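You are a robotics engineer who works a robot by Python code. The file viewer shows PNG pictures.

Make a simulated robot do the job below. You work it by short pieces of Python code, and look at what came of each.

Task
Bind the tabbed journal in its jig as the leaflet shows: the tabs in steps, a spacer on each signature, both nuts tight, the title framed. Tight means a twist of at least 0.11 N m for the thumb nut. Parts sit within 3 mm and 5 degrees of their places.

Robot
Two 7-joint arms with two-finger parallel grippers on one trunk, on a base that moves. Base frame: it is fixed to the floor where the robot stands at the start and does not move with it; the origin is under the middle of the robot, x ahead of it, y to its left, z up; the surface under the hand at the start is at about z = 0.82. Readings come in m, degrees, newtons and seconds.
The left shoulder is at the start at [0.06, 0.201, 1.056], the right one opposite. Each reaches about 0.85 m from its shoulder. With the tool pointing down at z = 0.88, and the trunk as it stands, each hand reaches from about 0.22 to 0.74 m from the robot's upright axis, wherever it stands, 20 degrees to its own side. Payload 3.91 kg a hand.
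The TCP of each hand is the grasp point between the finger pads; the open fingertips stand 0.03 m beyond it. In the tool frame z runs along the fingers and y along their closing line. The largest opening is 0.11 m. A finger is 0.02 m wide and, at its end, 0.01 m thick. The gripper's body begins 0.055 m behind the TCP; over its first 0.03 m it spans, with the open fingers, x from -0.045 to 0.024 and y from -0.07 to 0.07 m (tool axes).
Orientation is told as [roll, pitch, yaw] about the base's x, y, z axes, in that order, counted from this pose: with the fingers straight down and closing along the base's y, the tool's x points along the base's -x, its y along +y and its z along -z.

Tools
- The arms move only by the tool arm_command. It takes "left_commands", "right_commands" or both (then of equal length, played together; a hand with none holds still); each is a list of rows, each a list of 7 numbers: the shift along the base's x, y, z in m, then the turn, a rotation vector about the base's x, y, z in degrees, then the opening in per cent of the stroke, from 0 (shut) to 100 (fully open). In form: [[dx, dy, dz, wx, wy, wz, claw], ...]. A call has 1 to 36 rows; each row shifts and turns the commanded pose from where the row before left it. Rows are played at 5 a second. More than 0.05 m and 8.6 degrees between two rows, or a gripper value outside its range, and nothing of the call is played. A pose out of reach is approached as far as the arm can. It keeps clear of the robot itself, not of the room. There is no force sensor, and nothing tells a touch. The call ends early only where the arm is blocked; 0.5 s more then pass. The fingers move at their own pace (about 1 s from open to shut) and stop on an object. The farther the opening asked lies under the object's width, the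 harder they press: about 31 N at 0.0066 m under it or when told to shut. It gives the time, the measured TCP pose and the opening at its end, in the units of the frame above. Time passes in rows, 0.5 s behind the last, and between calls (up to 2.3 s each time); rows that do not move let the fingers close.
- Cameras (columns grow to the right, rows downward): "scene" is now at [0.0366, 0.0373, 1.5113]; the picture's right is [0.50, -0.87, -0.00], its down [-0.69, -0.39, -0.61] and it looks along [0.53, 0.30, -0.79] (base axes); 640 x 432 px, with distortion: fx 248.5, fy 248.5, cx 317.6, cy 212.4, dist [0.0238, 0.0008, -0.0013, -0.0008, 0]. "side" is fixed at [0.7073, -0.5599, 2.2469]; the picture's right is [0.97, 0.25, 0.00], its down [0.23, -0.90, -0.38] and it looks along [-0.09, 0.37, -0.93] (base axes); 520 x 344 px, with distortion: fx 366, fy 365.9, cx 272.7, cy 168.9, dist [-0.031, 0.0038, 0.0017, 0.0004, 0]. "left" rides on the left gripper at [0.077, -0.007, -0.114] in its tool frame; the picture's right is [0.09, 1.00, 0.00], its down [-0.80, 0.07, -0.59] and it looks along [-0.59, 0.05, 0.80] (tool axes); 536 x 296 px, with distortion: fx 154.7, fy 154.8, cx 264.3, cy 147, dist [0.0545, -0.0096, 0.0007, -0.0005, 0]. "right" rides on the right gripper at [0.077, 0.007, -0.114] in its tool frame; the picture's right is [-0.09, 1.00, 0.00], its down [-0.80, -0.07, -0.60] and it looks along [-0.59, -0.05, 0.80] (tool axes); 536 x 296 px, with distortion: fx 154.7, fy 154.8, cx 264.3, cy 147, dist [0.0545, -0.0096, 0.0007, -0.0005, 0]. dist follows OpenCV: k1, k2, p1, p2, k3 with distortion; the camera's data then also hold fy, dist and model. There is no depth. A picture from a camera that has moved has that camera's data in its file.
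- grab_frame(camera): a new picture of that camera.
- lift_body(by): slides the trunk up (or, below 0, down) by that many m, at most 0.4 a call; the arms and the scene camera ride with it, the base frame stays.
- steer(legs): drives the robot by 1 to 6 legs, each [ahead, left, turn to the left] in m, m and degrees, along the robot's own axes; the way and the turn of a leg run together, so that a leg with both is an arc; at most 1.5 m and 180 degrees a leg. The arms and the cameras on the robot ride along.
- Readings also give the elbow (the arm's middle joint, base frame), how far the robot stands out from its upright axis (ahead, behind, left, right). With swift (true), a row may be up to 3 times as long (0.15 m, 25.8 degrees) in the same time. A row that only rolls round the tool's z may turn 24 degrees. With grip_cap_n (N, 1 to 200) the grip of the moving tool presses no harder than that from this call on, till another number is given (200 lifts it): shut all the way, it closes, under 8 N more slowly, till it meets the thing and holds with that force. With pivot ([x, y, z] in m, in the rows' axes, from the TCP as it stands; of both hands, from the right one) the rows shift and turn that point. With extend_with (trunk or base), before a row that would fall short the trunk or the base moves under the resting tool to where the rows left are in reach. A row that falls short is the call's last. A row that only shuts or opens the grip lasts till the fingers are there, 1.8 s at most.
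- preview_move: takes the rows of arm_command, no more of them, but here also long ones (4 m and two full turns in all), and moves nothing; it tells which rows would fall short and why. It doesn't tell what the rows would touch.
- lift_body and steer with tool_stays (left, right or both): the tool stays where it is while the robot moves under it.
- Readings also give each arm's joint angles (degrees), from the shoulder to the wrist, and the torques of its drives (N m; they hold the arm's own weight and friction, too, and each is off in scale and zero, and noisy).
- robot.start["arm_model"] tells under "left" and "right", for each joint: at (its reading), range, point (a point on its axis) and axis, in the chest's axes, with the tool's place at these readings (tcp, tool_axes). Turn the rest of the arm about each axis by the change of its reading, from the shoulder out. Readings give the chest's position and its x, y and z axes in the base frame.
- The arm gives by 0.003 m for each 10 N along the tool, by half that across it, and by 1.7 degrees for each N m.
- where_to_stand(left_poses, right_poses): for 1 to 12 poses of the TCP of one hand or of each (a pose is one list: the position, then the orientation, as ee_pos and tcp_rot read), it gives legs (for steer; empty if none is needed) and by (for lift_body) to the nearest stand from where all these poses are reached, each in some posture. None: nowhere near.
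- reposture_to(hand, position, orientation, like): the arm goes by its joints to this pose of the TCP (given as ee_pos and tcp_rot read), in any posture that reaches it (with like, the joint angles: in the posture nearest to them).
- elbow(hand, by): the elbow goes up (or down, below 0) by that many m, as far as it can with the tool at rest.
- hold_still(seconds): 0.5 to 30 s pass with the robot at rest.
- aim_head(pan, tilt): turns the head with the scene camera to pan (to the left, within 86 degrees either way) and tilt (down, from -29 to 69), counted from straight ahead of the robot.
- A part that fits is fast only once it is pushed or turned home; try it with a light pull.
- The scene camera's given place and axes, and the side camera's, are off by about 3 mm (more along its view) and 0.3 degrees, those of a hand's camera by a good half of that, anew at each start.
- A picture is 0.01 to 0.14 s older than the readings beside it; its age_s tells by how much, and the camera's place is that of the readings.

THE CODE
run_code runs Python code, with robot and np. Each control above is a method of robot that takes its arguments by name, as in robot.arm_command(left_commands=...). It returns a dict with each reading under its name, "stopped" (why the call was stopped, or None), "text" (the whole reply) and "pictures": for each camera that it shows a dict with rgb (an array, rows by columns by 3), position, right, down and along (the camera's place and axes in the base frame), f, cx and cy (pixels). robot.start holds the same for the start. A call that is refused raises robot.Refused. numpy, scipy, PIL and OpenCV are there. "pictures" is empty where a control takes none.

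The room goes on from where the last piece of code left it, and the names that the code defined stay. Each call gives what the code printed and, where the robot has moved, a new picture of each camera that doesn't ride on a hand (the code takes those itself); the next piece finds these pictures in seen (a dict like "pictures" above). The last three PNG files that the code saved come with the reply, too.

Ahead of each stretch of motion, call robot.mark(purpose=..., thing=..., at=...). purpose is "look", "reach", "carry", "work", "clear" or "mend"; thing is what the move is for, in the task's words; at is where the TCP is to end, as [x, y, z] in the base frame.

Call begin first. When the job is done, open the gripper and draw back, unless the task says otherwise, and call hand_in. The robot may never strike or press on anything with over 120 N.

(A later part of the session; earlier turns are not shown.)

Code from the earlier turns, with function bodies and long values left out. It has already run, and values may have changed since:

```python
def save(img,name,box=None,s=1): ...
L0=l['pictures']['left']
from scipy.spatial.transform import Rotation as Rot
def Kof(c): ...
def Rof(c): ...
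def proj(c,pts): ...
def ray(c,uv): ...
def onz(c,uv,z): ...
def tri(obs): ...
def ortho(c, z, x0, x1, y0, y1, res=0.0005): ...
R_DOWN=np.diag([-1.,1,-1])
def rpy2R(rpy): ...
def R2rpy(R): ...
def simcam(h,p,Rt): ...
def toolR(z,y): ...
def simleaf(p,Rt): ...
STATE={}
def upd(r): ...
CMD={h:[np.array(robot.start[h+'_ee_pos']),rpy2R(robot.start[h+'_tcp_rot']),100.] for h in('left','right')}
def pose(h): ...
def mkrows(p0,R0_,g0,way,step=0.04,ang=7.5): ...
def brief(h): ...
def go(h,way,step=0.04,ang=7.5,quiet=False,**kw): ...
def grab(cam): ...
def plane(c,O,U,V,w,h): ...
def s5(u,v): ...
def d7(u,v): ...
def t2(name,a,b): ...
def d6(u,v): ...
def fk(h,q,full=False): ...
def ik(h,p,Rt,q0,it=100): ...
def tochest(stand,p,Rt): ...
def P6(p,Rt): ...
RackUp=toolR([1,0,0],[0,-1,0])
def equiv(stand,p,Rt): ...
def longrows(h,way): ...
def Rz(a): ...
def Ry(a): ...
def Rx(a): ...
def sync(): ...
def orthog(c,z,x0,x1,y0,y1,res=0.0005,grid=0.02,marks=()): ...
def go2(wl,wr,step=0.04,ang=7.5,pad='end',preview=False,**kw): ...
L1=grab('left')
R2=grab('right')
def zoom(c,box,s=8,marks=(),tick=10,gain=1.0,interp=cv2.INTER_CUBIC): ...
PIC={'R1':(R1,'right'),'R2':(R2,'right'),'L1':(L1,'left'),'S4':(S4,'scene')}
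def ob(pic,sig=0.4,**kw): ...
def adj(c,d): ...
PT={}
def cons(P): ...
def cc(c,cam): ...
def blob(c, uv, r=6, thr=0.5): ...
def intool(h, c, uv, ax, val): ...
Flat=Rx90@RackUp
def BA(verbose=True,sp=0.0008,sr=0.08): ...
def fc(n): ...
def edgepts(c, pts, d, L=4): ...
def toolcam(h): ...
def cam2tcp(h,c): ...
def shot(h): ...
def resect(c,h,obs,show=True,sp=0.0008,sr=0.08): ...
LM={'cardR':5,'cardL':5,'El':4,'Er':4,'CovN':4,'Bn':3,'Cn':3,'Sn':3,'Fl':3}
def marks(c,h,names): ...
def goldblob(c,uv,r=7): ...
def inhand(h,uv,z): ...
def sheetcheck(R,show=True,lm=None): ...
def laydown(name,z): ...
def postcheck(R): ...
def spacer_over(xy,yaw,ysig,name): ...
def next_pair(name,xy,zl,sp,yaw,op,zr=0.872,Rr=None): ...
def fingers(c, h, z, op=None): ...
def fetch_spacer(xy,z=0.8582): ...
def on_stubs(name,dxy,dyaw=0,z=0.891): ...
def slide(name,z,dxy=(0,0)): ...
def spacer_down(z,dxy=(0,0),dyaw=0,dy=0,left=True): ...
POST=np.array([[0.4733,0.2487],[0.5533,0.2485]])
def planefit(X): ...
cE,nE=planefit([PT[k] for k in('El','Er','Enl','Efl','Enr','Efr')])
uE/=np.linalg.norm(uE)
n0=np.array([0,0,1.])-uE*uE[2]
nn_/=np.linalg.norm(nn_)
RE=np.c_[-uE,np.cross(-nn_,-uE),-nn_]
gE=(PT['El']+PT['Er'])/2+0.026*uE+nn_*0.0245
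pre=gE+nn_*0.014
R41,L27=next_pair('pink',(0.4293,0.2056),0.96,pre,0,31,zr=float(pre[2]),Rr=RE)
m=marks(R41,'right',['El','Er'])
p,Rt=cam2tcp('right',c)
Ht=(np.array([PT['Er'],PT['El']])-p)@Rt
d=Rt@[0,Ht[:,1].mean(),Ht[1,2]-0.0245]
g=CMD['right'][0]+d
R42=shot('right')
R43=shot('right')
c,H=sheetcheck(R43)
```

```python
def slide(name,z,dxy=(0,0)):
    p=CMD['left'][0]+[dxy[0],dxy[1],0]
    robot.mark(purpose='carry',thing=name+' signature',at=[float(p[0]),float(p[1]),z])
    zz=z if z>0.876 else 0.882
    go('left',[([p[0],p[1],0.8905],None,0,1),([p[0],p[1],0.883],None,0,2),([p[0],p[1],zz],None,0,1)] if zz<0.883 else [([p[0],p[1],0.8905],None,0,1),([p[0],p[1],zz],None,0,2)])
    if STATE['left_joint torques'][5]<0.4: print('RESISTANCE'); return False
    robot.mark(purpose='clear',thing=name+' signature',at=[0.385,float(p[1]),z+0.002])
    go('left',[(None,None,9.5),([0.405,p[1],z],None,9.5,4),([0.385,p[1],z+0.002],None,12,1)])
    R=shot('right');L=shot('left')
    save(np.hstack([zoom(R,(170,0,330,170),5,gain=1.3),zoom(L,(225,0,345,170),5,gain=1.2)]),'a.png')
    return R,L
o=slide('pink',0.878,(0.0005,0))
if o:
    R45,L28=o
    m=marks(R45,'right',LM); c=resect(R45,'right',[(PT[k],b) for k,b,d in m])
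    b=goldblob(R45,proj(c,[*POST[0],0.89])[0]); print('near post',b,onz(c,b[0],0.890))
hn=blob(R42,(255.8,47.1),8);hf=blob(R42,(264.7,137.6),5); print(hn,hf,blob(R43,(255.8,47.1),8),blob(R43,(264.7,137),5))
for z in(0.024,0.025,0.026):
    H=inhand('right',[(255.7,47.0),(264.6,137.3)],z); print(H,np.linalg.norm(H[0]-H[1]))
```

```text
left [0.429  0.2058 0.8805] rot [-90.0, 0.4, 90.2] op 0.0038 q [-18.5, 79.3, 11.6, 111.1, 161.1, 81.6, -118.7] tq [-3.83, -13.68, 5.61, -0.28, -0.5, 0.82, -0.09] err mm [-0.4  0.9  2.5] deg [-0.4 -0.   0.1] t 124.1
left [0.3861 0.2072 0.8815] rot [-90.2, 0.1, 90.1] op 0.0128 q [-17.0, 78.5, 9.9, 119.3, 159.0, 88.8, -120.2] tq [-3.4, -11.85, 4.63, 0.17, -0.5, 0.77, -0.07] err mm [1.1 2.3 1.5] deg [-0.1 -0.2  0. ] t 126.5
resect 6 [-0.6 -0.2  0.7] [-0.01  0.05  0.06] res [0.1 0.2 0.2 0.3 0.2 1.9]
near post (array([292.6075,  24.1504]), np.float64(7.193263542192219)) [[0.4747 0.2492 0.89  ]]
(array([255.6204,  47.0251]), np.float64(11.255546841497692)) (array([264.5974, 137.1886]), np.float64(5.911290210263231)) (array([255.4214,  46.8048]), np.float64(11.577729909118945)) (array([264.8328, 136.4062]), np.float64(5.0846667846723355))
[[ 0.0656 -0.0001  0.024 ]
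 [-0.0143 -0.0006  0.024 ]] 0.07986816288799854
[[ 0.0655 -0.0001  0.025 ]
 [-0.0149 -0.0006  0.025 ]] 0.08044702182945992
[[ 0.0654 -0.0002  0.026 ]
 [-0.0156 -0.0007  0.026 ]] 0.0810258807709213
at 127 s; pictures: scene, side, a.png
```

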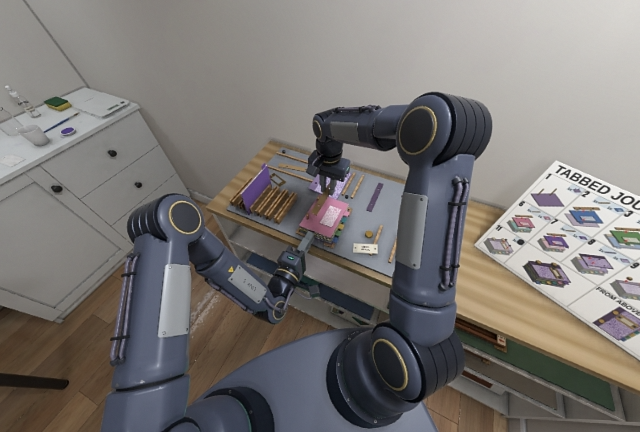

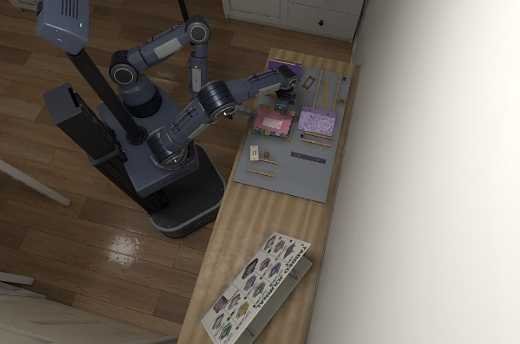

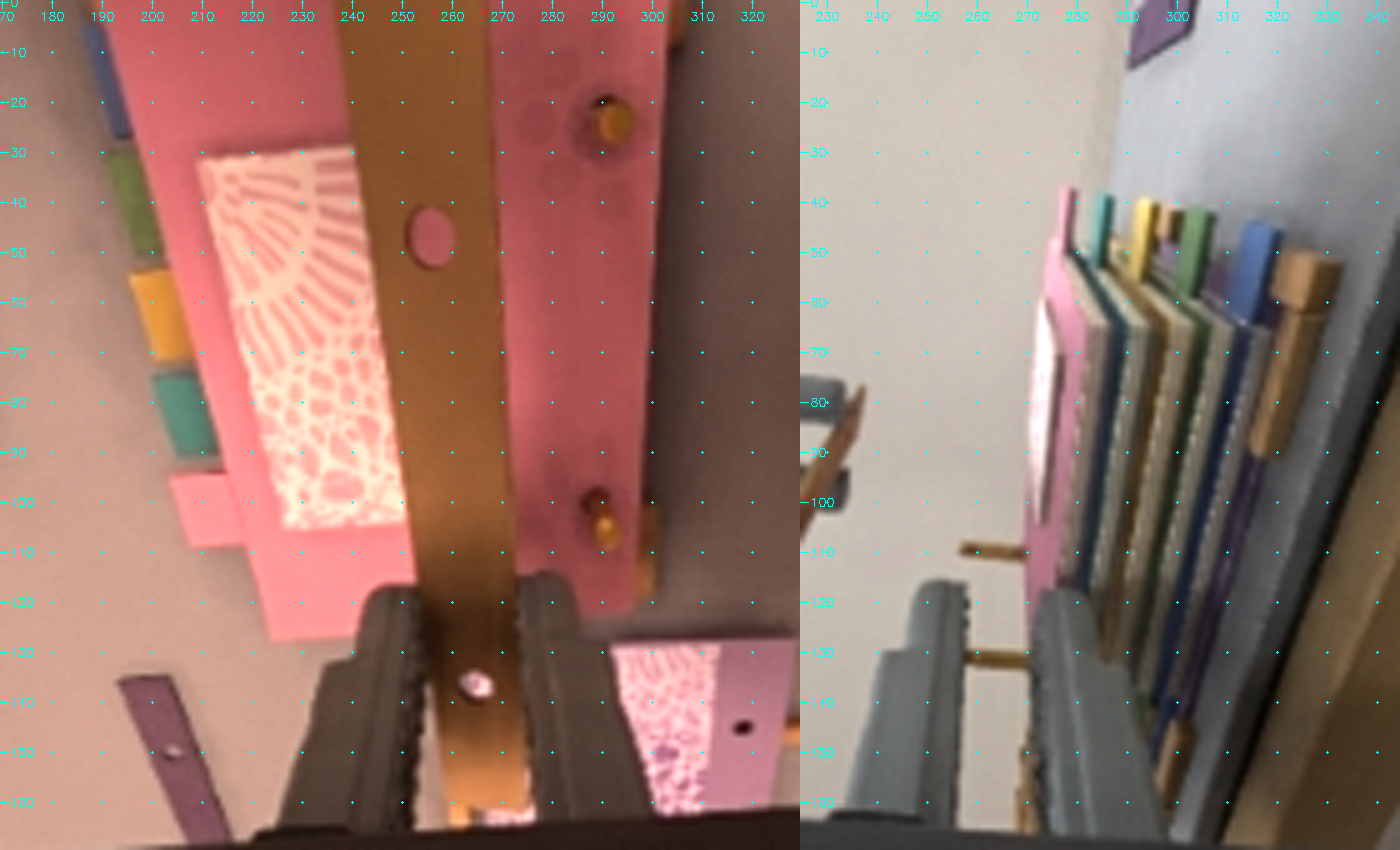

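```python
robot.mark(purpose='carry',thing='spacer',at=[0.5397,0.2487,0.921])
r=go2([([0.378,0.4552,0.8835],RackUp,20),([0.415,0.4552,0.8835],None,20,3)],[([0.5397,0.2487,0.940],Rz(0.3)@R_DOWN,0,4),([0.5397,0.2487,0.9212],None,0,4)])
R46=shot('right');L29=shot('left')
save(np.hstack([zoom(R46,(247,38,265,56),30,tick=2,gain=1.5),zoom(R46,(256,128,274,146),30,tick=2,gain=2),zoom(L29,(215,35,315,170),4,gain=1.2)]),'a.png')
```

```text
left [0.4139 0.4572 0.8873] rot [116.9, 89.8, -62.7] op 0.0223 q [19.9, 70.5, 21.0, 94.0, 119.2, 50.7, -10.1] tq [-4.53, -13.88, 7.27, -0.96, -0.08, 0.88, -0.09] err mm [-1.1  2.   3.8] deg [-0.18 -0.09  0.4 ] t 130.9
right [0.5409 0.2485 0.9205] rot [0.0, -0.3, 0.2] op 0.0186 q [-4.2, 43.9, -3.4, 80.0, -21.2, 58.2, 58.4] tq [-5.61, -15.49, 1.91, -5.31, 0.01, -0.07, -0.02] err mm [ 1.2 -0.2 -0.7] deg [ 0.  -0.3 -0.1] t 130.9
at 131 s; pictures: scene, side, a.png
```

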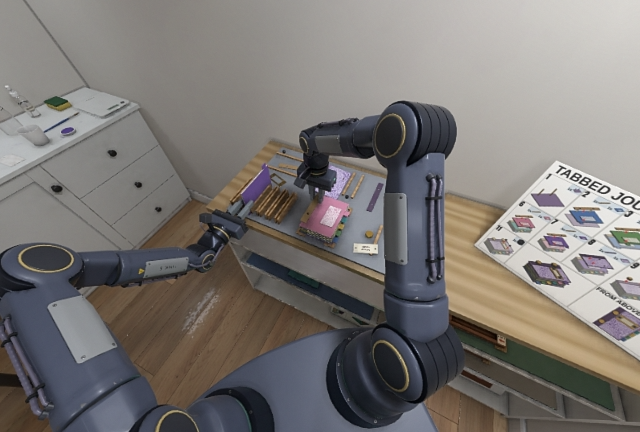

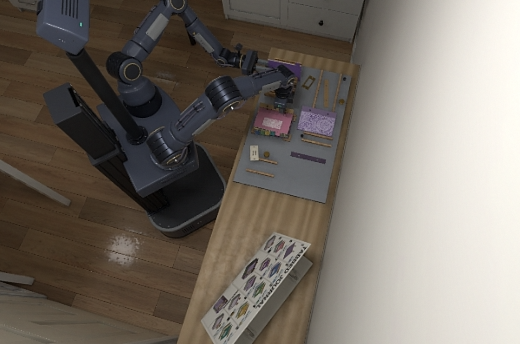

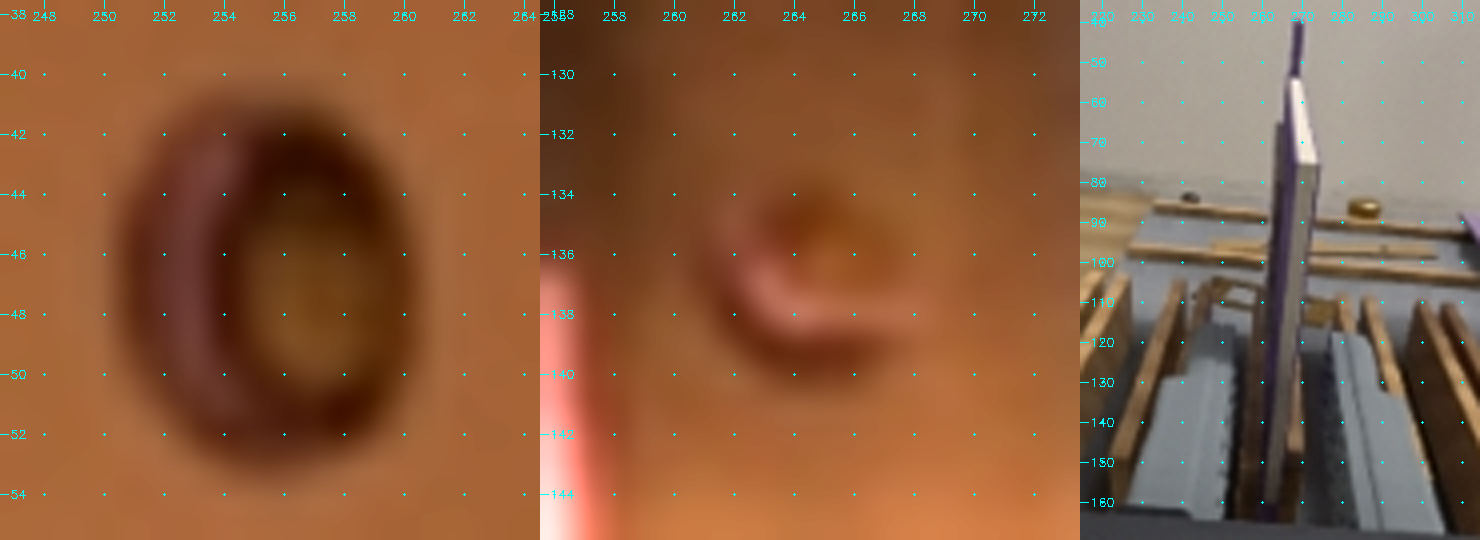

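```python
p=CMD['right'][0]+[0,0.0013,0]
r=go2([(CMD['left'][0]+[0,-0.0005,0],None,0),(None,None,0,3)],[([p[0],p[1],0.921],None,0,2),([p[0],p[1],0.911],None,0,3)])
tq=STATE['right_joint torques']
if tq[1]>-13.8 or abs(tq[5])>0.25 or STATE['right_ee_pos'][2]>0.9132: print('RESISTANCE?')
else: r=go('right',[([p[0],p[1],0.8998],None,0,2)])
R47=shot('right');L30=shot('left')
save(np.hstack([zoom(R47,(225,10,315,170),6,gain=1.5),zoom(L30,(225,10,315,170),6,gain=1.2)]),'a.png')
```

```text
left [0.4134 0.4563 0.8856] rot [103.4, 89.8, -76.3] op 0.0039 q [19.9, 70.6, 21.0, 93.9, 119.2, 50.7, -10.2] tq [-4.74, -13.62, 7.12, -1.07, -0.21, 0.93, -0.08] err mm [-1.6  1.6  2.1] deg [-0.19 -0.05  0.3 ] t 132.7
right [0.5404 0.2503 0.9151] rot [0.0, -0.3, 0.2] op 0.0186 q [-4.1, 44.7, -3.5, 79.7, -21.3, 57.7, 58.5] tq [-4.37, -10.2, 1.94, -3.6, 0.27, -0.48, -0.04] err mm [0.7 0.3 4.1] deg [ 0.  -0.3 -0.1] t 132.7
RESISTANCE?
at 133 s; pictures: scene, side, a.png
```

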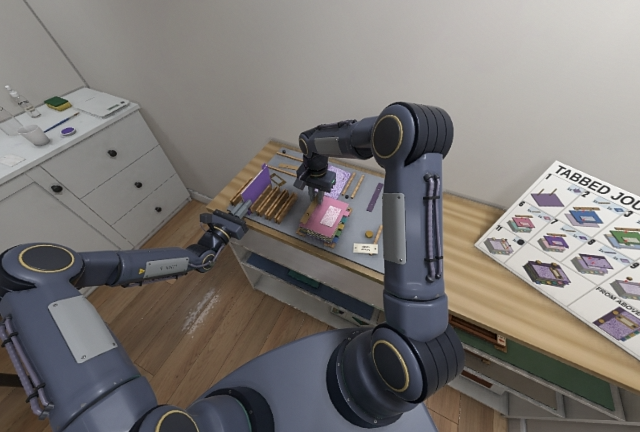

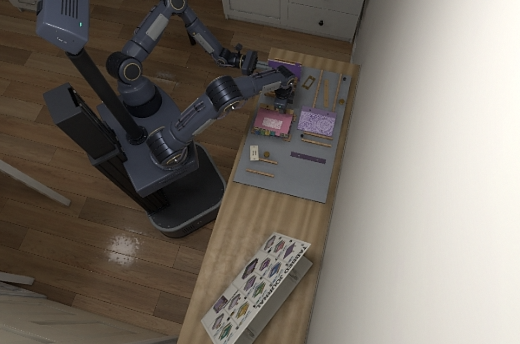

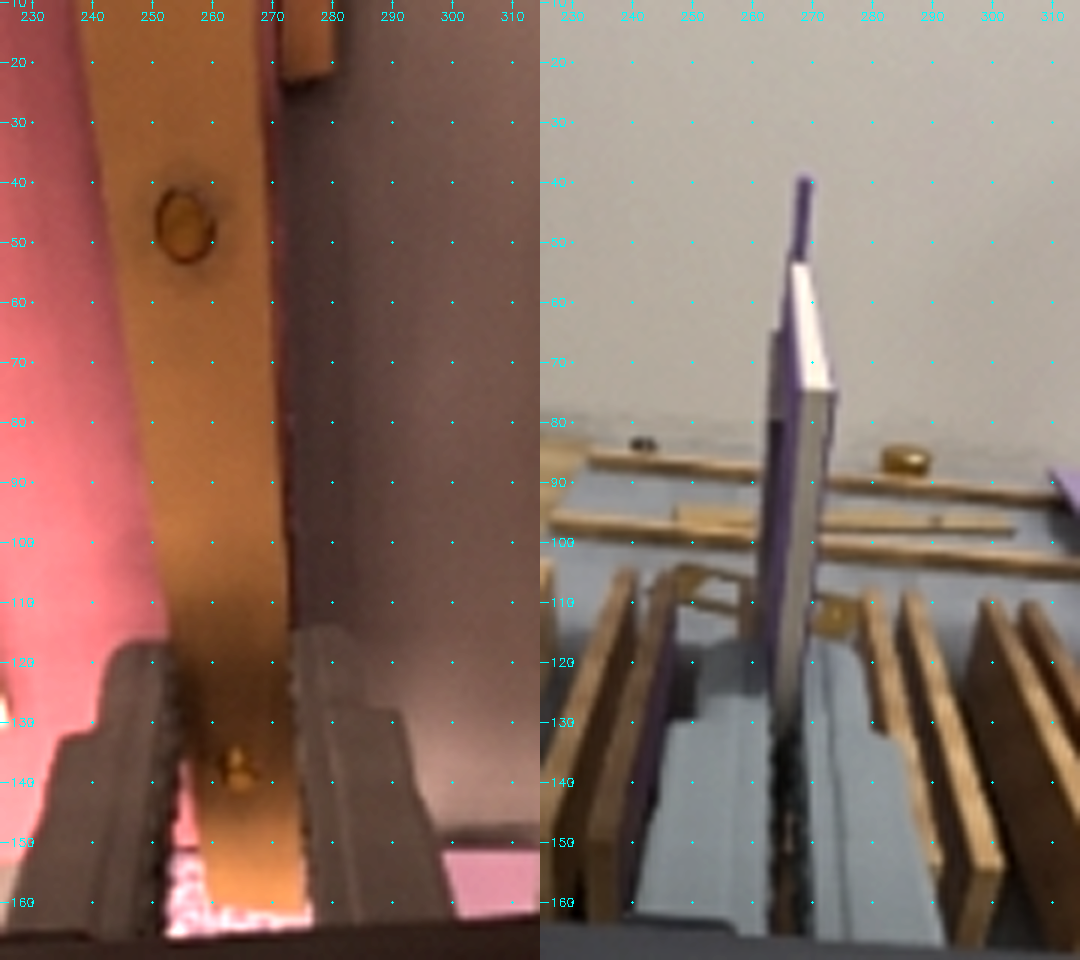

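```python
save(np.vstack([np.hstack([zoom(R,(247,38,265,56),26,tick=2,gain=1.5),zoom(R,(256,128,274,146),26,tick=2,gain=2)]) for R in(R46,R47)]),'a.png')
```

```text
at 133 s; pictures: a.png
```

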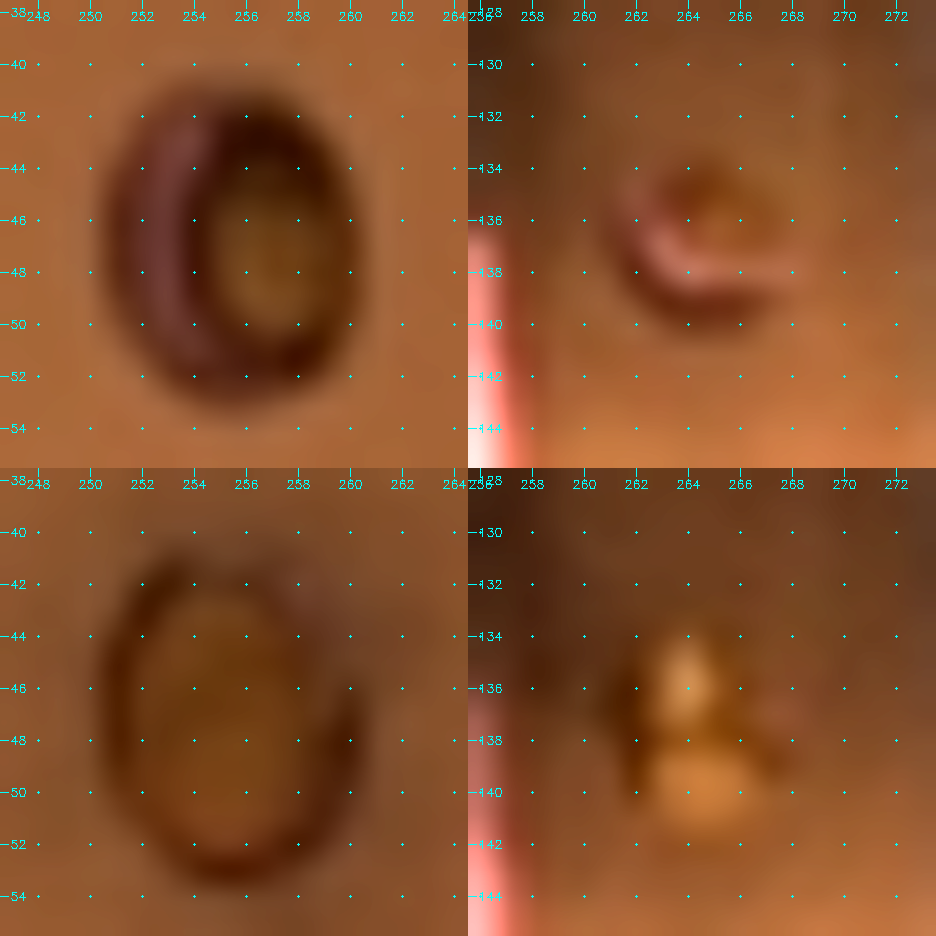

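```python
robot.mark(purpose='mend',thing='spacer',at=[0.5398,0.2493,0.913])
r=go('right',[([0.5398,0.2493,0.9165],None,0,2),([0.5398,0.2493,0.912],None,0,3)])
R48=shot('right')
save(np.hstack([zoom(R48,(247,38,265,56),26,tick=2,gain=1.5),zoom(R48,(256,128,274,146),26,tick=2,gain=2)]),'a.png')
```

```text
right [0.5404 0.2498 0.9119] rot [0.0, -0.3, 0.2] op 0.0186 q [-4.0, 44.9, -3.6, 80.1, -21.3, 57.1, 58.5] tq [-5.91, -16.28, 2.02, -5.11, 0.02, -0.07, -0.03] err mm [ 0.6  0.5 -0.1] deg [ 0.  -0.3 -0.1] t 134.2
at 134 s; pictures: scene, side, a.png
```

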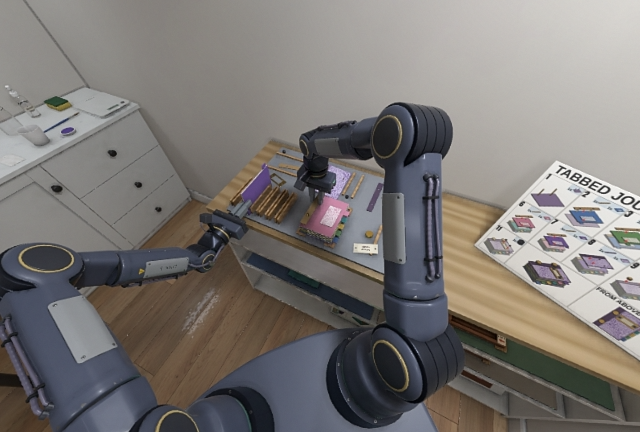

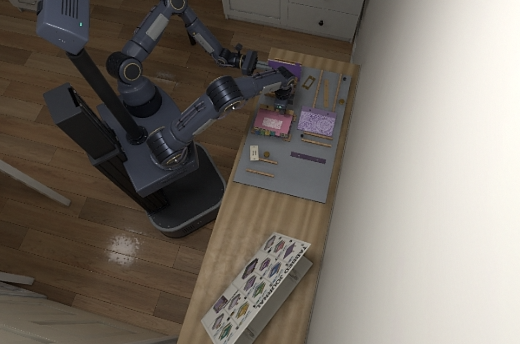

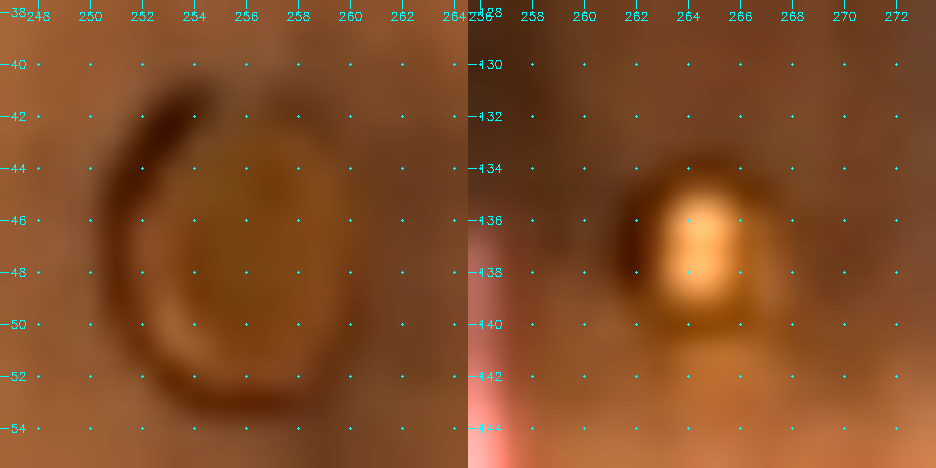

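```python
robot.mark(purpose='carry',thing='spacer',at=[0.5398,0.2495,0.8998])
go('right',[([0.5398,0.2496,0.8998],None,0,2)])
robot.mark(purpose='clear',thing='spacer',at=[0.55,0.215,0.965])
go('right',[(None,None,26)])
robot.mark(purpose='carry',thing='purple signature',at=[0.4293,0.2036,0.904])
pl=CMD['left'][0]
wl=[([pl[0],pl[1],0.925],None,0,3),([0.425,0.345,0.925],Rz(0.15)@Flat,0),([0.4293,0.215,0.912],None,0),([0.4293,0.2036,0.908],None,0,1),([0.4293,0.2036,0.904],None,0,2)]
wr=[([0.5398,0.2496,0.935],None,26,2),([0.55,0.215,0.965],R_DOWN,26,4)]
go2(wl,wr,preview=True)
r=go2(wl,wr)
R49=shot('right');L31=shot('left')
LM.pop('Sf')
c,H=sheetcheck(R49)
save(zoom(L31,(225,0,345,170),5,gain=1.2),'b.png')
```

```text
right [0.5394 0.2501 0.899 ] rot [0.0, -0.3, 0.2] op 0.0186 q [-3.7, 46.0, -3.8, 80.6, -21.4, 55.5, 58.6] tq [-6.16, -16.48, 2.02, -5.06, -0.05, -0.05, 0.02] err mm [-0.4  0.5 -0.8] deg [ 0.  -0.3 -0.1] t 135.0
right [0.5393 0.2496 0.8992] rot [-0.1, -0.3, 0.2] op 0.0287 q [-3.7, 45.9, -3.9, 80.6, -21.4, 55.5, 58.6] tq [-5.79, -15.82, 1.96, -5.36, 0.05, 0.05, 0.03] err mm [-0.5  0.  -0.6] deg [-0.1 -0.3 -0.1] t 135.8
23 every row is in reach
left [0.4308 0.2052 0.9072] rot [-90.1, 0.1, 90.0] op 0.0039 q [-20.9, 74.5, 11.2, 113.5, 163.7, 80.1, -117.1] tq [-3.62, -13.49, 4.88, -0.77, -0.54, 0.86, -0.04] err mm [1.5 1.6 3.2] deg [-0.1  -0.1  -0.15] t 141.1
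right [0.5507 0.2145 0.9654] rot [0.0, -0.2, 0.2] op 0.0287 q [-3.0, 36.9, -3.8, 81.5, -20.3, 62.8, 54.5] tq [-5.61, -14.58, 2.2, -5.78, 0.02, 0.03, 0.0] err mm [ 0.7 -0.5  0.4] deg [ 0.  -0.2  0.2] t 141.1
resect 5 [ 0.4 -0.6  0.5] [-0.02 -0.01  0.04] res [0.1 0.  0.1 0.3 0.2]
['cardR', 'cardL', 'CovN', 'Sn', 'Fl']
holes px [(array([298.171 ,  23.9917]), np.float64(10.64178481041439)), (array([294.3315, 113.4779]), np.float64(6.63039456280655))] 
holes [[0.4752 0.2502 0.9081]
 [0.5557 0.2501 0.9081]] 0.08051101243872862 
posts-holes mm [[-1.94 -1.45]
 [-2.45 -1.63]]
at 141 s; pictures: scene, side, a.png, b.png
```

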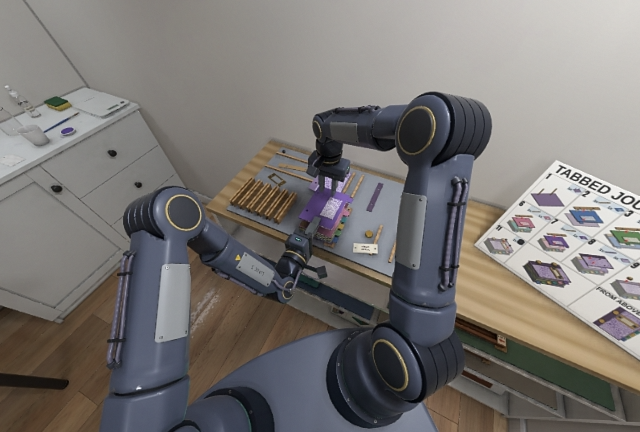

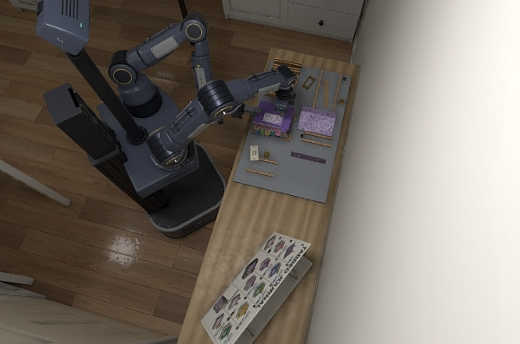

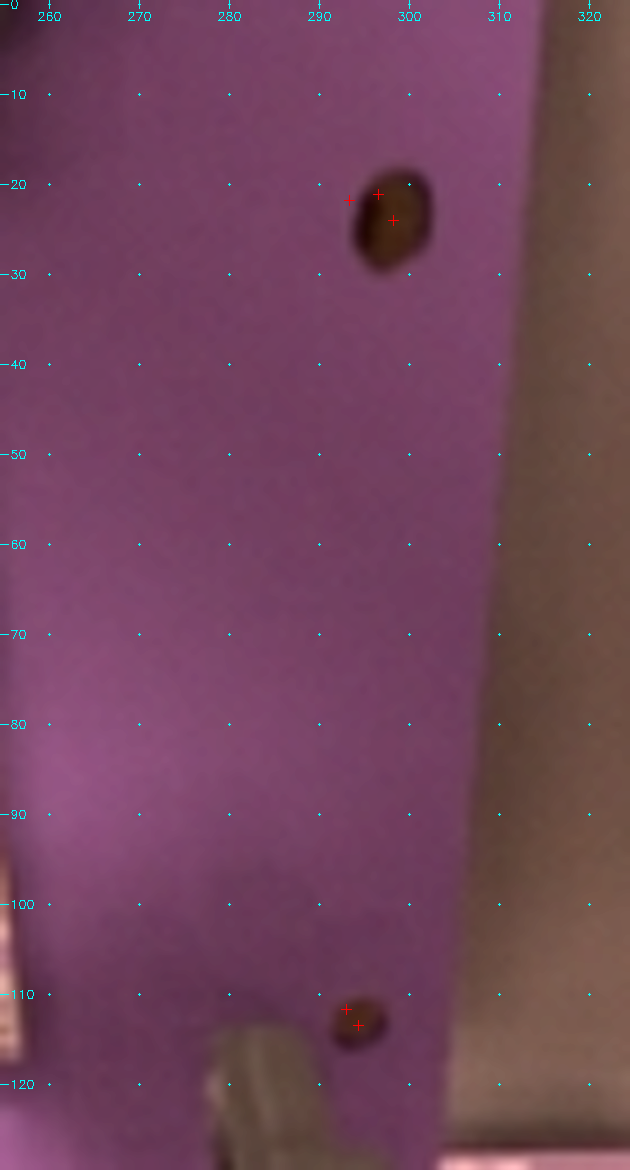

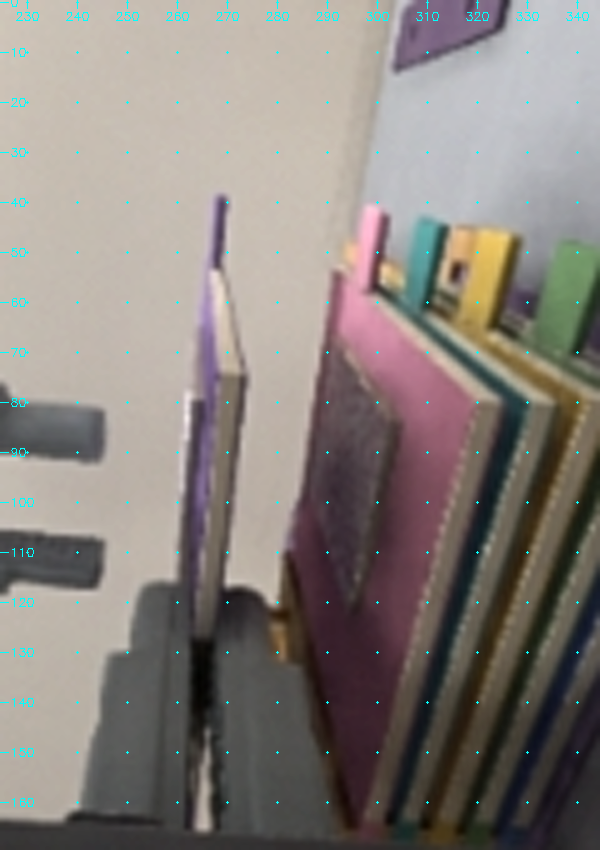

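```python
R50=on_stubs('purple',(-0.0013,-0.0014),0)
```

```text
left [0.4281 0.2031 0.8927] rot [-90.1, 0.1, 90.0] op 0.0039 q [-20.8, 76.8, 10.6, 112.6, 163.0, 81.6, -117.1] tq [-3.56, -13.4, 4.61, -0.84, -0.64, 0.89, -0.02] err mm [0.1 0.9 1.7] deg [-0.1  -0.1  -0.15] t 142.0
at 142 s; pictures: scene, side, a.png
```

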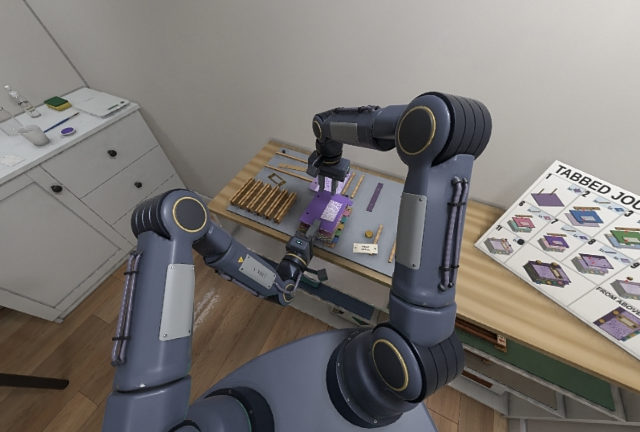

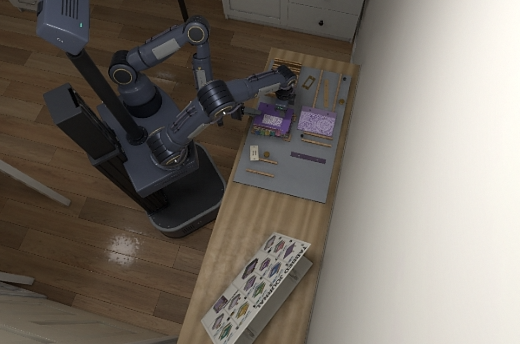

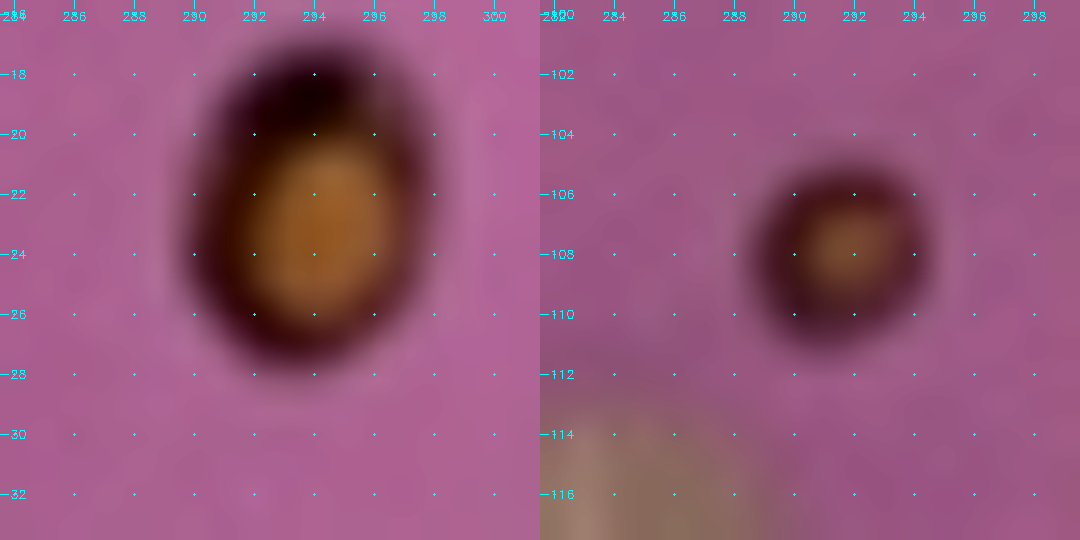

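```python
o=slide('purple',0.8845,(0.0003,0.0003))
if o:
    R51,L32=o
    m=marks(R51,'right',LM); c=resect(R51,'right',[(PT[k],b) for k,b,d in m])
    b=goldblob(R51,proj(c,[*POST[0],0.89])[0]); print('near post',b,onz(c,b[0],0.890))
    save(R51,'b.png',s=2.5)
```

```text
left [0.4295 0.2054 0.8857] rot [-90.1, 0.1, 90.0] op 0.0039 q [-20.7, 77.9, 10.2, 111.8, 162.5, 81.8, -116.9] tq [-3.46, -13.43, 4.77, -0.69, -0.55, 0.93, -0.06] err mm [1.2 2.9 1.2] deg [-0.1  -0.1  -0.15] t 142.9
left [0.3863 0.2042 0.8895] rot [-90.1, 0.0, 89.9] op 0.013 q [-19.3, 77.0, 8.7, 119.9, 160.7, 88.7, -118.3] tq [-3.7, -11.9, 4.66, 0.01, -0.44, 0.81, -0.07] err mm [1.3 1.7 3. ] deg [ 0.   -0.1  -0.25] t 145.7
resect 5 [ 0.4 -0.5  0.4] [-0.02 -0.01  0.04] res [0.1 0.  0.1 0.3 0.2]
near post (array([293.3634,  23.6758]), np.float64(7.774542469482605)) [[0.4745 0.2488 0.89  ]]
at 146 s; pictures: scene, side, a.png, b.png
```

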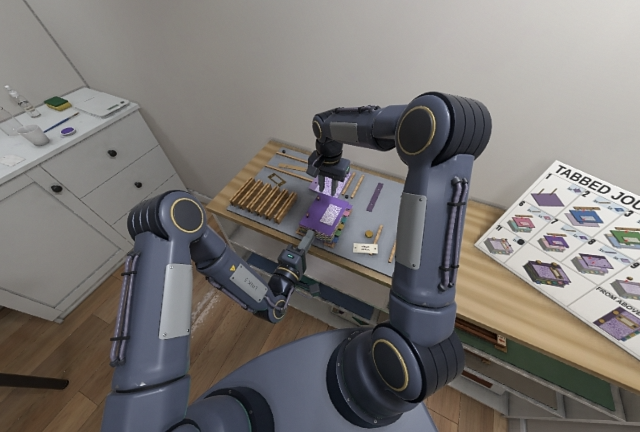

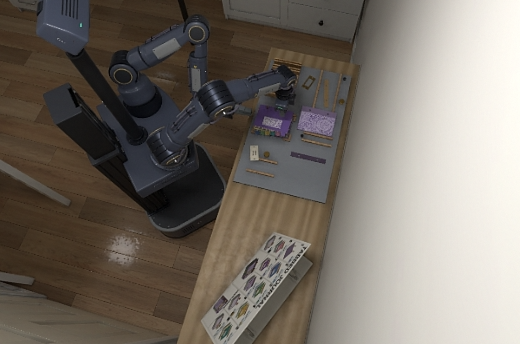

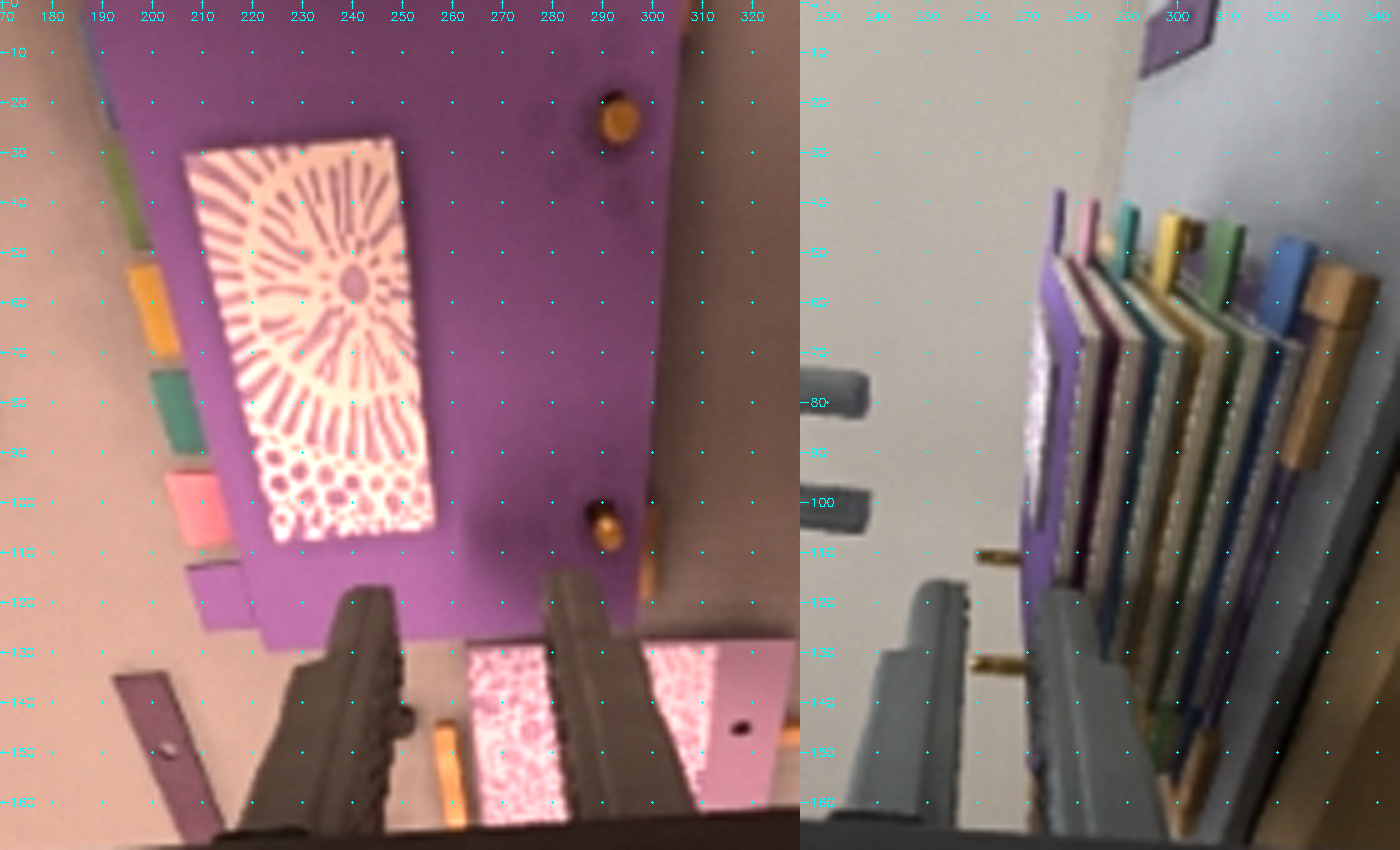

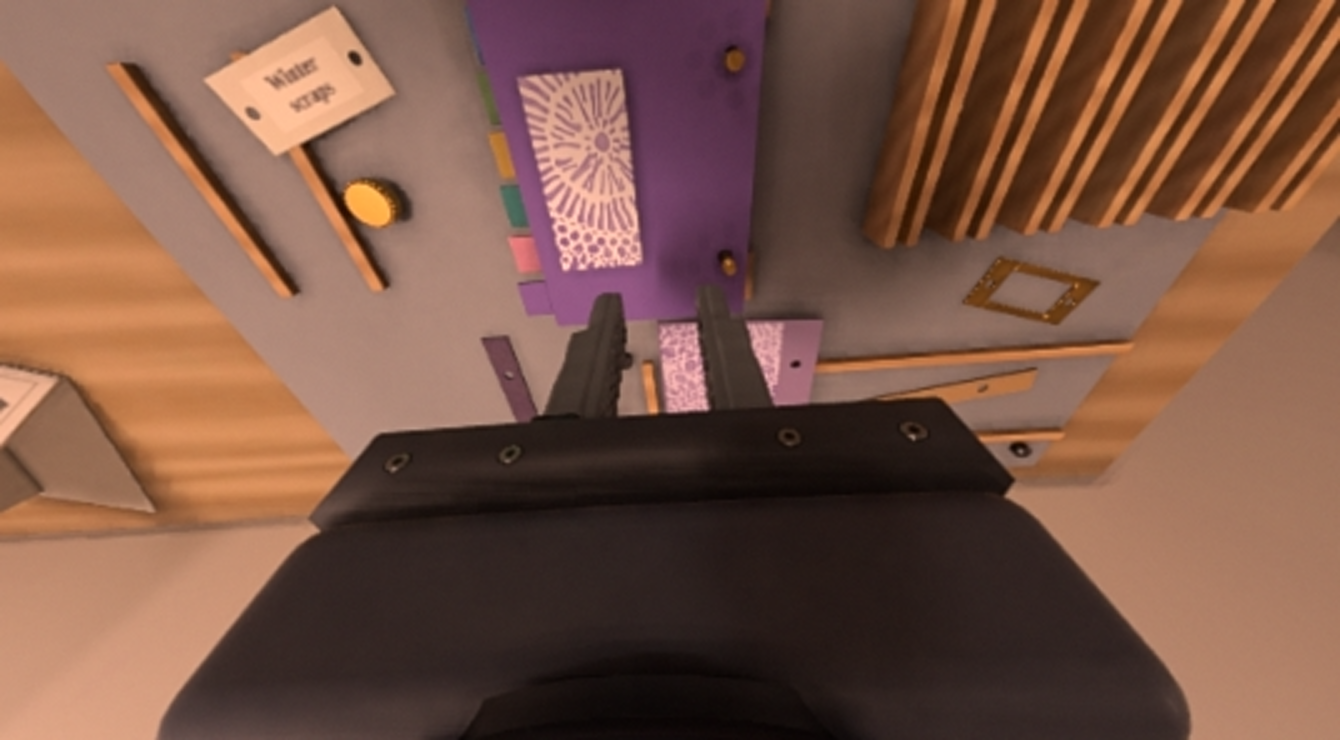

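```python
print('far table edge',onz(fc('R1'),[(488,168.5),(420,170.5)],0.822),onz(fc('R2'),[(245,166),(420,156.5)],0.822))
print('mat far edge',onz(fc('R2'),[(245,162.5),(420,150.8)],0.829),onz(fc('R1'),[(468,161.5)],0.829))
save(zoom(R2,(0,130,536,220),2.8,tick=20,gain=1.2),'a.png')
T2=(0.12,0.27,0.0); T1=(0.0009,0.0004,45.35)
def pre(p,Rt):
    pc=Rz(-T2[2])@(np.array(p)-[T2[0],T2[1],0]); return Rz(T1[2])@pc+[T1[0],T1[1],0],Rz(T1[2]-T2[2])@Rt
yF=np.degrees(np.arctan2(*(PT['Fr']-PT['Fl'])[1::-1])); cF=(PT['Fr']+PT['Fl'])/2; print(cF,yF)
pL,RL=pre([0.64,0.42,1.0],Rz(yF)@R_DOWN); print(pL,R2rpy(RL))
way=[([0.36,0.36,0.95],RackUp,31),(pL,RL,31)]
way2=[([0.37,0.27,0.93],Rx(60)@RackUp,31),(pL,RL,31)]
for w in(way,way2):
    rows,_=mkrows(*CMD['left'],w); print(len(rows),robot.preview_move(left_commands=rows[:36])['text'])
    q=STATE['left_joint angles'];p,Rt=CMD['left'][:2]
    for i,rw in enumerate(rows):
        p=p+rw[:3];Rt=Rot.from_rotvec(rw[3:6],degrees=True).as_matrix()@Rt
        q,e=ik('left',*tochest((*T1,0),p,Rt),q)
        if i%4==0 or i==len(rows)-1: print(i,q.round(0),round(e,4),p,Rt[:,2])
def tostand2(p,Rt): return P6(p,Rt)
lp=[P6([0.705,0.42,0.858],Rz(yF)@R_DOWN),P6([0.78,0.392,0.862],R_DOWN),P6([0.771,0.521,0.86],R_DOWN),P6([0.514,0.249,0.91],R_DOWN),P6([0.545,0.193,0.92],Rz(-90)@R_DOWN)]
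rp=[P6([0.725,0.25,0.867],R_DOWN),P6([0.694,0.085,0.858],R_DOWN),P6([0.4685,0.047,0.863],Rz(107)@R_DOWN),P6([0.474,0.249,0.92],R_DOWN)]
print(robot.where_to_stand(left_poses=lp,right_poses=rp)['text'])
```

```text
far table edge [[0.8392 0.6208 0.822 ]
 [0.8355 0.4596 0.822 ]] [[ 0.8219 -0.0866  0.822 ]
 [ 0.8239  0.2149  0.822 ]]
mat far edge [[ 0.8071 -0.0835  0.829 ]
 [ 0.8049  0.2009  0.829 ]] [[0.803 0.546 0.829]]
[0.7067 0.4207 0.8322] -79.3377707958427
[0.2596 0.4758 1.    ] [  0.       0.     -33.9878]
34 left hand would fall short: row 17, 18, 19, 20, 21, 22, 23, 24, 25, 26, 27, 28, 29, 30, 31, 32, 33, 34 (row 17: joint 5 at its end (1 is at the shoulder); short by 0.006 m and 6.0 degrees; another posture of the arm reaches the last pose; with extend_with the robot looks for a place from which the rows are in reach)
0 [ -16.   76.   10.  120.  159.   87. -113.] 0.0 [0.3831 0.2146 0.8914] [ 1.      0.0025 -0.0001]
4 [ -3.  70.  15. 122. 150.  78. -88.] 0.0 [0.3754 0.2631 0.9109] [ 1.      0.0016 -0.0005]
8 [ 10.  65.  21. 121. 143.  67. -60.] 0.0 [0.3677 0.3115 0.9305] [ 1.      0.0008 -0.0005]
12 [ 22.  61.  28. 119. 136.  56. -30.] 0.0 [0.36 0.36 0.95] [ 1. -0.  0.]
16 [  7.  51.  21. 128. 162.  66. -16.] 0.0415 [0.3409 0.382  0.9595] [ 0.9312  0.3236 -0.1677]
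20 [-80.  92. -82. 127. 156.  50. 120.] 0.0 [0.3218 0.4041 0.969 ] [ 0.7429  0.5236 -0.4171]
24 [-74.  57. -68. 118. 116.  11. 147.] 0.0 [0.3026 0.4261 0.9786] [ 0.4847  0.5471 -0.6824]
28 [-36.  32. -19. 104. 139. -35. 123.] 0.0001 [0.2835 0.4482 0.9881] [ 0.2247  0.388  -0.8938]
32 [-23.  35. -13.  87. 162. -59. 116.] 0.0001 [0.2644 0.4702 0.9976] [ 0.0314  0.0882 -0.9956]
33 [-16.  36.  -6.  83. 162. -66. 120.] 0.0001 [0.2596 0.4758 1.    ] [ 0.  0. -1.]
27 every row is in reach
0 [ -16.   76.   10.  121.  159.   87. -113.] 0.0 [0.382  0.216  0.8952] [ 1.      0.0021 -0.0001]
4 [ -4.  66.  14. 124. 151.  77. -90.] 0.0 [0.37 0.27 0.93] [ 1. -0.  0.]
8 [ -1.  52.   3. 119. 116.  57. -80.] 0.0 [0.3499 0.3074 0.9427] [ 0.9339 -0.3281 -0.1418]
12 [ -4.  44.  -6. 107.  77.  53. -61.] 0.0 [0.3299 0.3448 0.9555] [ 0.7528 -0.5427 -0.3726]
16 [-11.  41. -14.  94.  47.  61. -53.] 0.0 [0.3098 0.3822 0.9682] [ 0.5032 -0.5886 -0.6328]
20 [-18.  41. -20.  84.  25.  68. -56.] 0.0 [0.2897 0.4196 0.9809] [ 0.2494 -0.4539 -0.8554]
24 [-26.  40. -25.  81.   6.  68. -65.] 0.0 [0.2697 0.457  0.9936] [ 0.0568 -0.1734 -0.9832]
26 [-29.  39. -27.  83.  -4.  64. -70.] 0.0 [0.2596 0.4758 1.    ] [-0.  0. -1.]
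legs: None
by: None
at 146 s; pictures: scene, side, a.png
```

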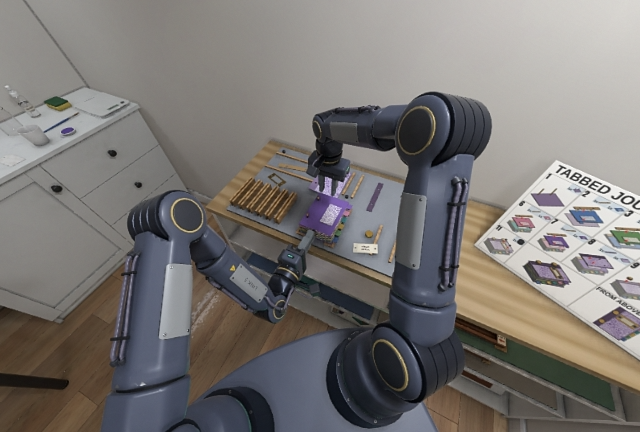

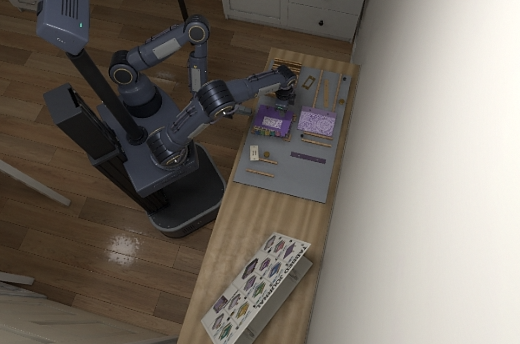

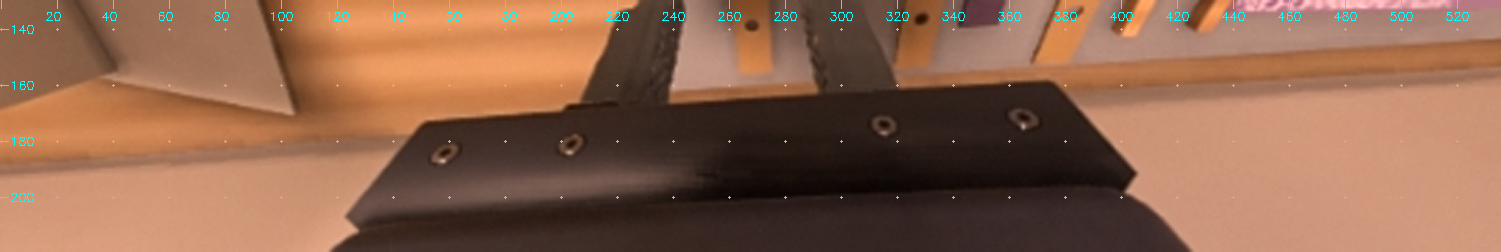

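```python
print('far edge',onz(fc('R2'),[(20,186.5),(100,181.5),(440,158.5),(520,154)],0.822))
for i,p in enumerate(lp): print('L',i,robot.where_to_stand(left_poses=[p])['text'].replace('\n',' '))
for i,p in enumerate(rp): print('R',i,robot.where_to_stand(right_poses=[p])['text'].replace('\n',' '))
print(robot.where_to_stand(left_poses=lp)['text'],robot.where_to_stand(right_poses=rp)['text'])
for h,L in(('left',lp),('right',rp)):
    for p in L:
        q,e=ik(h,*tochest((0.12,0.27,0,0),p[:3],rpy2R(p[3:])),[0,45,0,70,0,60,0] if h=='right' else [0,45,0,70,0,60,0]); print(h,p[:3],q.round(0),round(e,4))
```

```text
far edge [[ 0.8339 -0.5199  0.822 ]
 [ 0.8357 -0.3679  0.822 ]
 [ 0.831   0.2488  0.822 ]
 [ 0.8307  0.3662  0.822 ]]
L 0 legs: [[0.15, 0.075, 0.0], [0.0, 0.0, -90.0]] by: 0.0
L 1 legs: [[0.225, 0.15, 0.0], [0.0, 0.0, -90.0]] by: 0.0
L 2 legs: [[0.3, 0.225, 0.0], [0.0, 0.0, -90.0]] by: 0.0
L 3 legs: [[0.075, 0.0, 0.0], [0.0, 0.0, -15.0]] by: 0.0
L 4 legs: [[0.0, -0.075, 0.0], [0.0, 0.0, -30.0]] by: 0.0
R 0 legs: [[0.15, 0.075, 0.0]] by: 0.0
R 1 legs: [[0.0, -0.075, 0.0]] by: 0.0
R 2 legs: [] by: 0.0
R 3 legs: [] by: 0.0
legs: [[0.225, 0.15, 0.0], [0.0, 0.0, -90.0]]
by: 0.0 legs: [[0.15, 0.075, 0.0]]
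by: 0.0
left [0.705, 0.42, 0.858] [ -3.  57.   5.  71. -29.  57. -57.] 0.0
left [0.78, 0.392, 0.862] [-11.  72. -10.  42. -11.  69.  12.] 0.0
left [0.771, 0.521, 0.86] [  0.  65. -10.  48. -12.  66.   0.] 0.0001
left [0.514, 0.249, 0.91] [-42.  45. -10. 103. -13.  45.  44.] 0.0
left [0.545, 0.193, 0.92] [-30.  52.  11.  89. -30.  56. -31.] 0.0
right [0.725, 0.25, 0.867] [-22.  69. -10.  55. -11.  63.  24.] 0.0
right [0.694, 0.085, 0.858] [ -9.  55. -12.  75. -13.  52.  10.] 0.0
right [0.4685, 0.047, 0.863] [  8.  28.   5. 127. -45.  33. -70.] 0.0
right [0.474, 0.249, 0.92] [-42.  36. -11. 114. -16.  42.  45.] 0.0
at 146 s; pictures: scene, side
```

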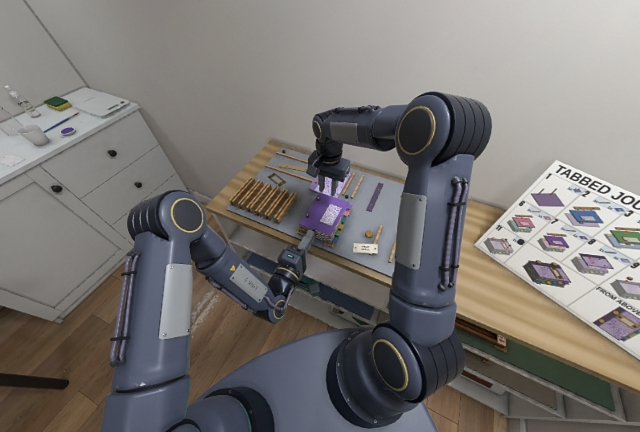

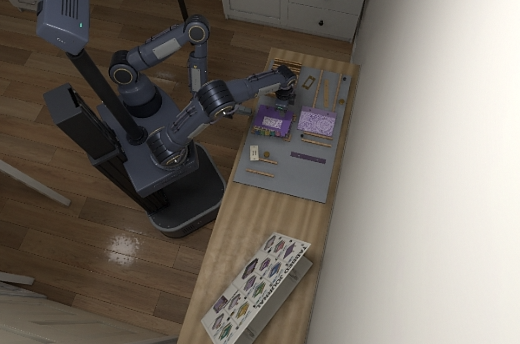

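```python
S5=seen['scene']
save(zoom(S5,(160,150,330,340),6,gain=1.3),'a.png')
save(zoom(L0,(40,0,400,150),4,tick=20,gain=1.2),'b.png')
save(zoom(L1,(30,140,180,260),8,gain=1.2),'c.png')
```

```text
at 146 s; pictures: a.png, b.png, c.png
```

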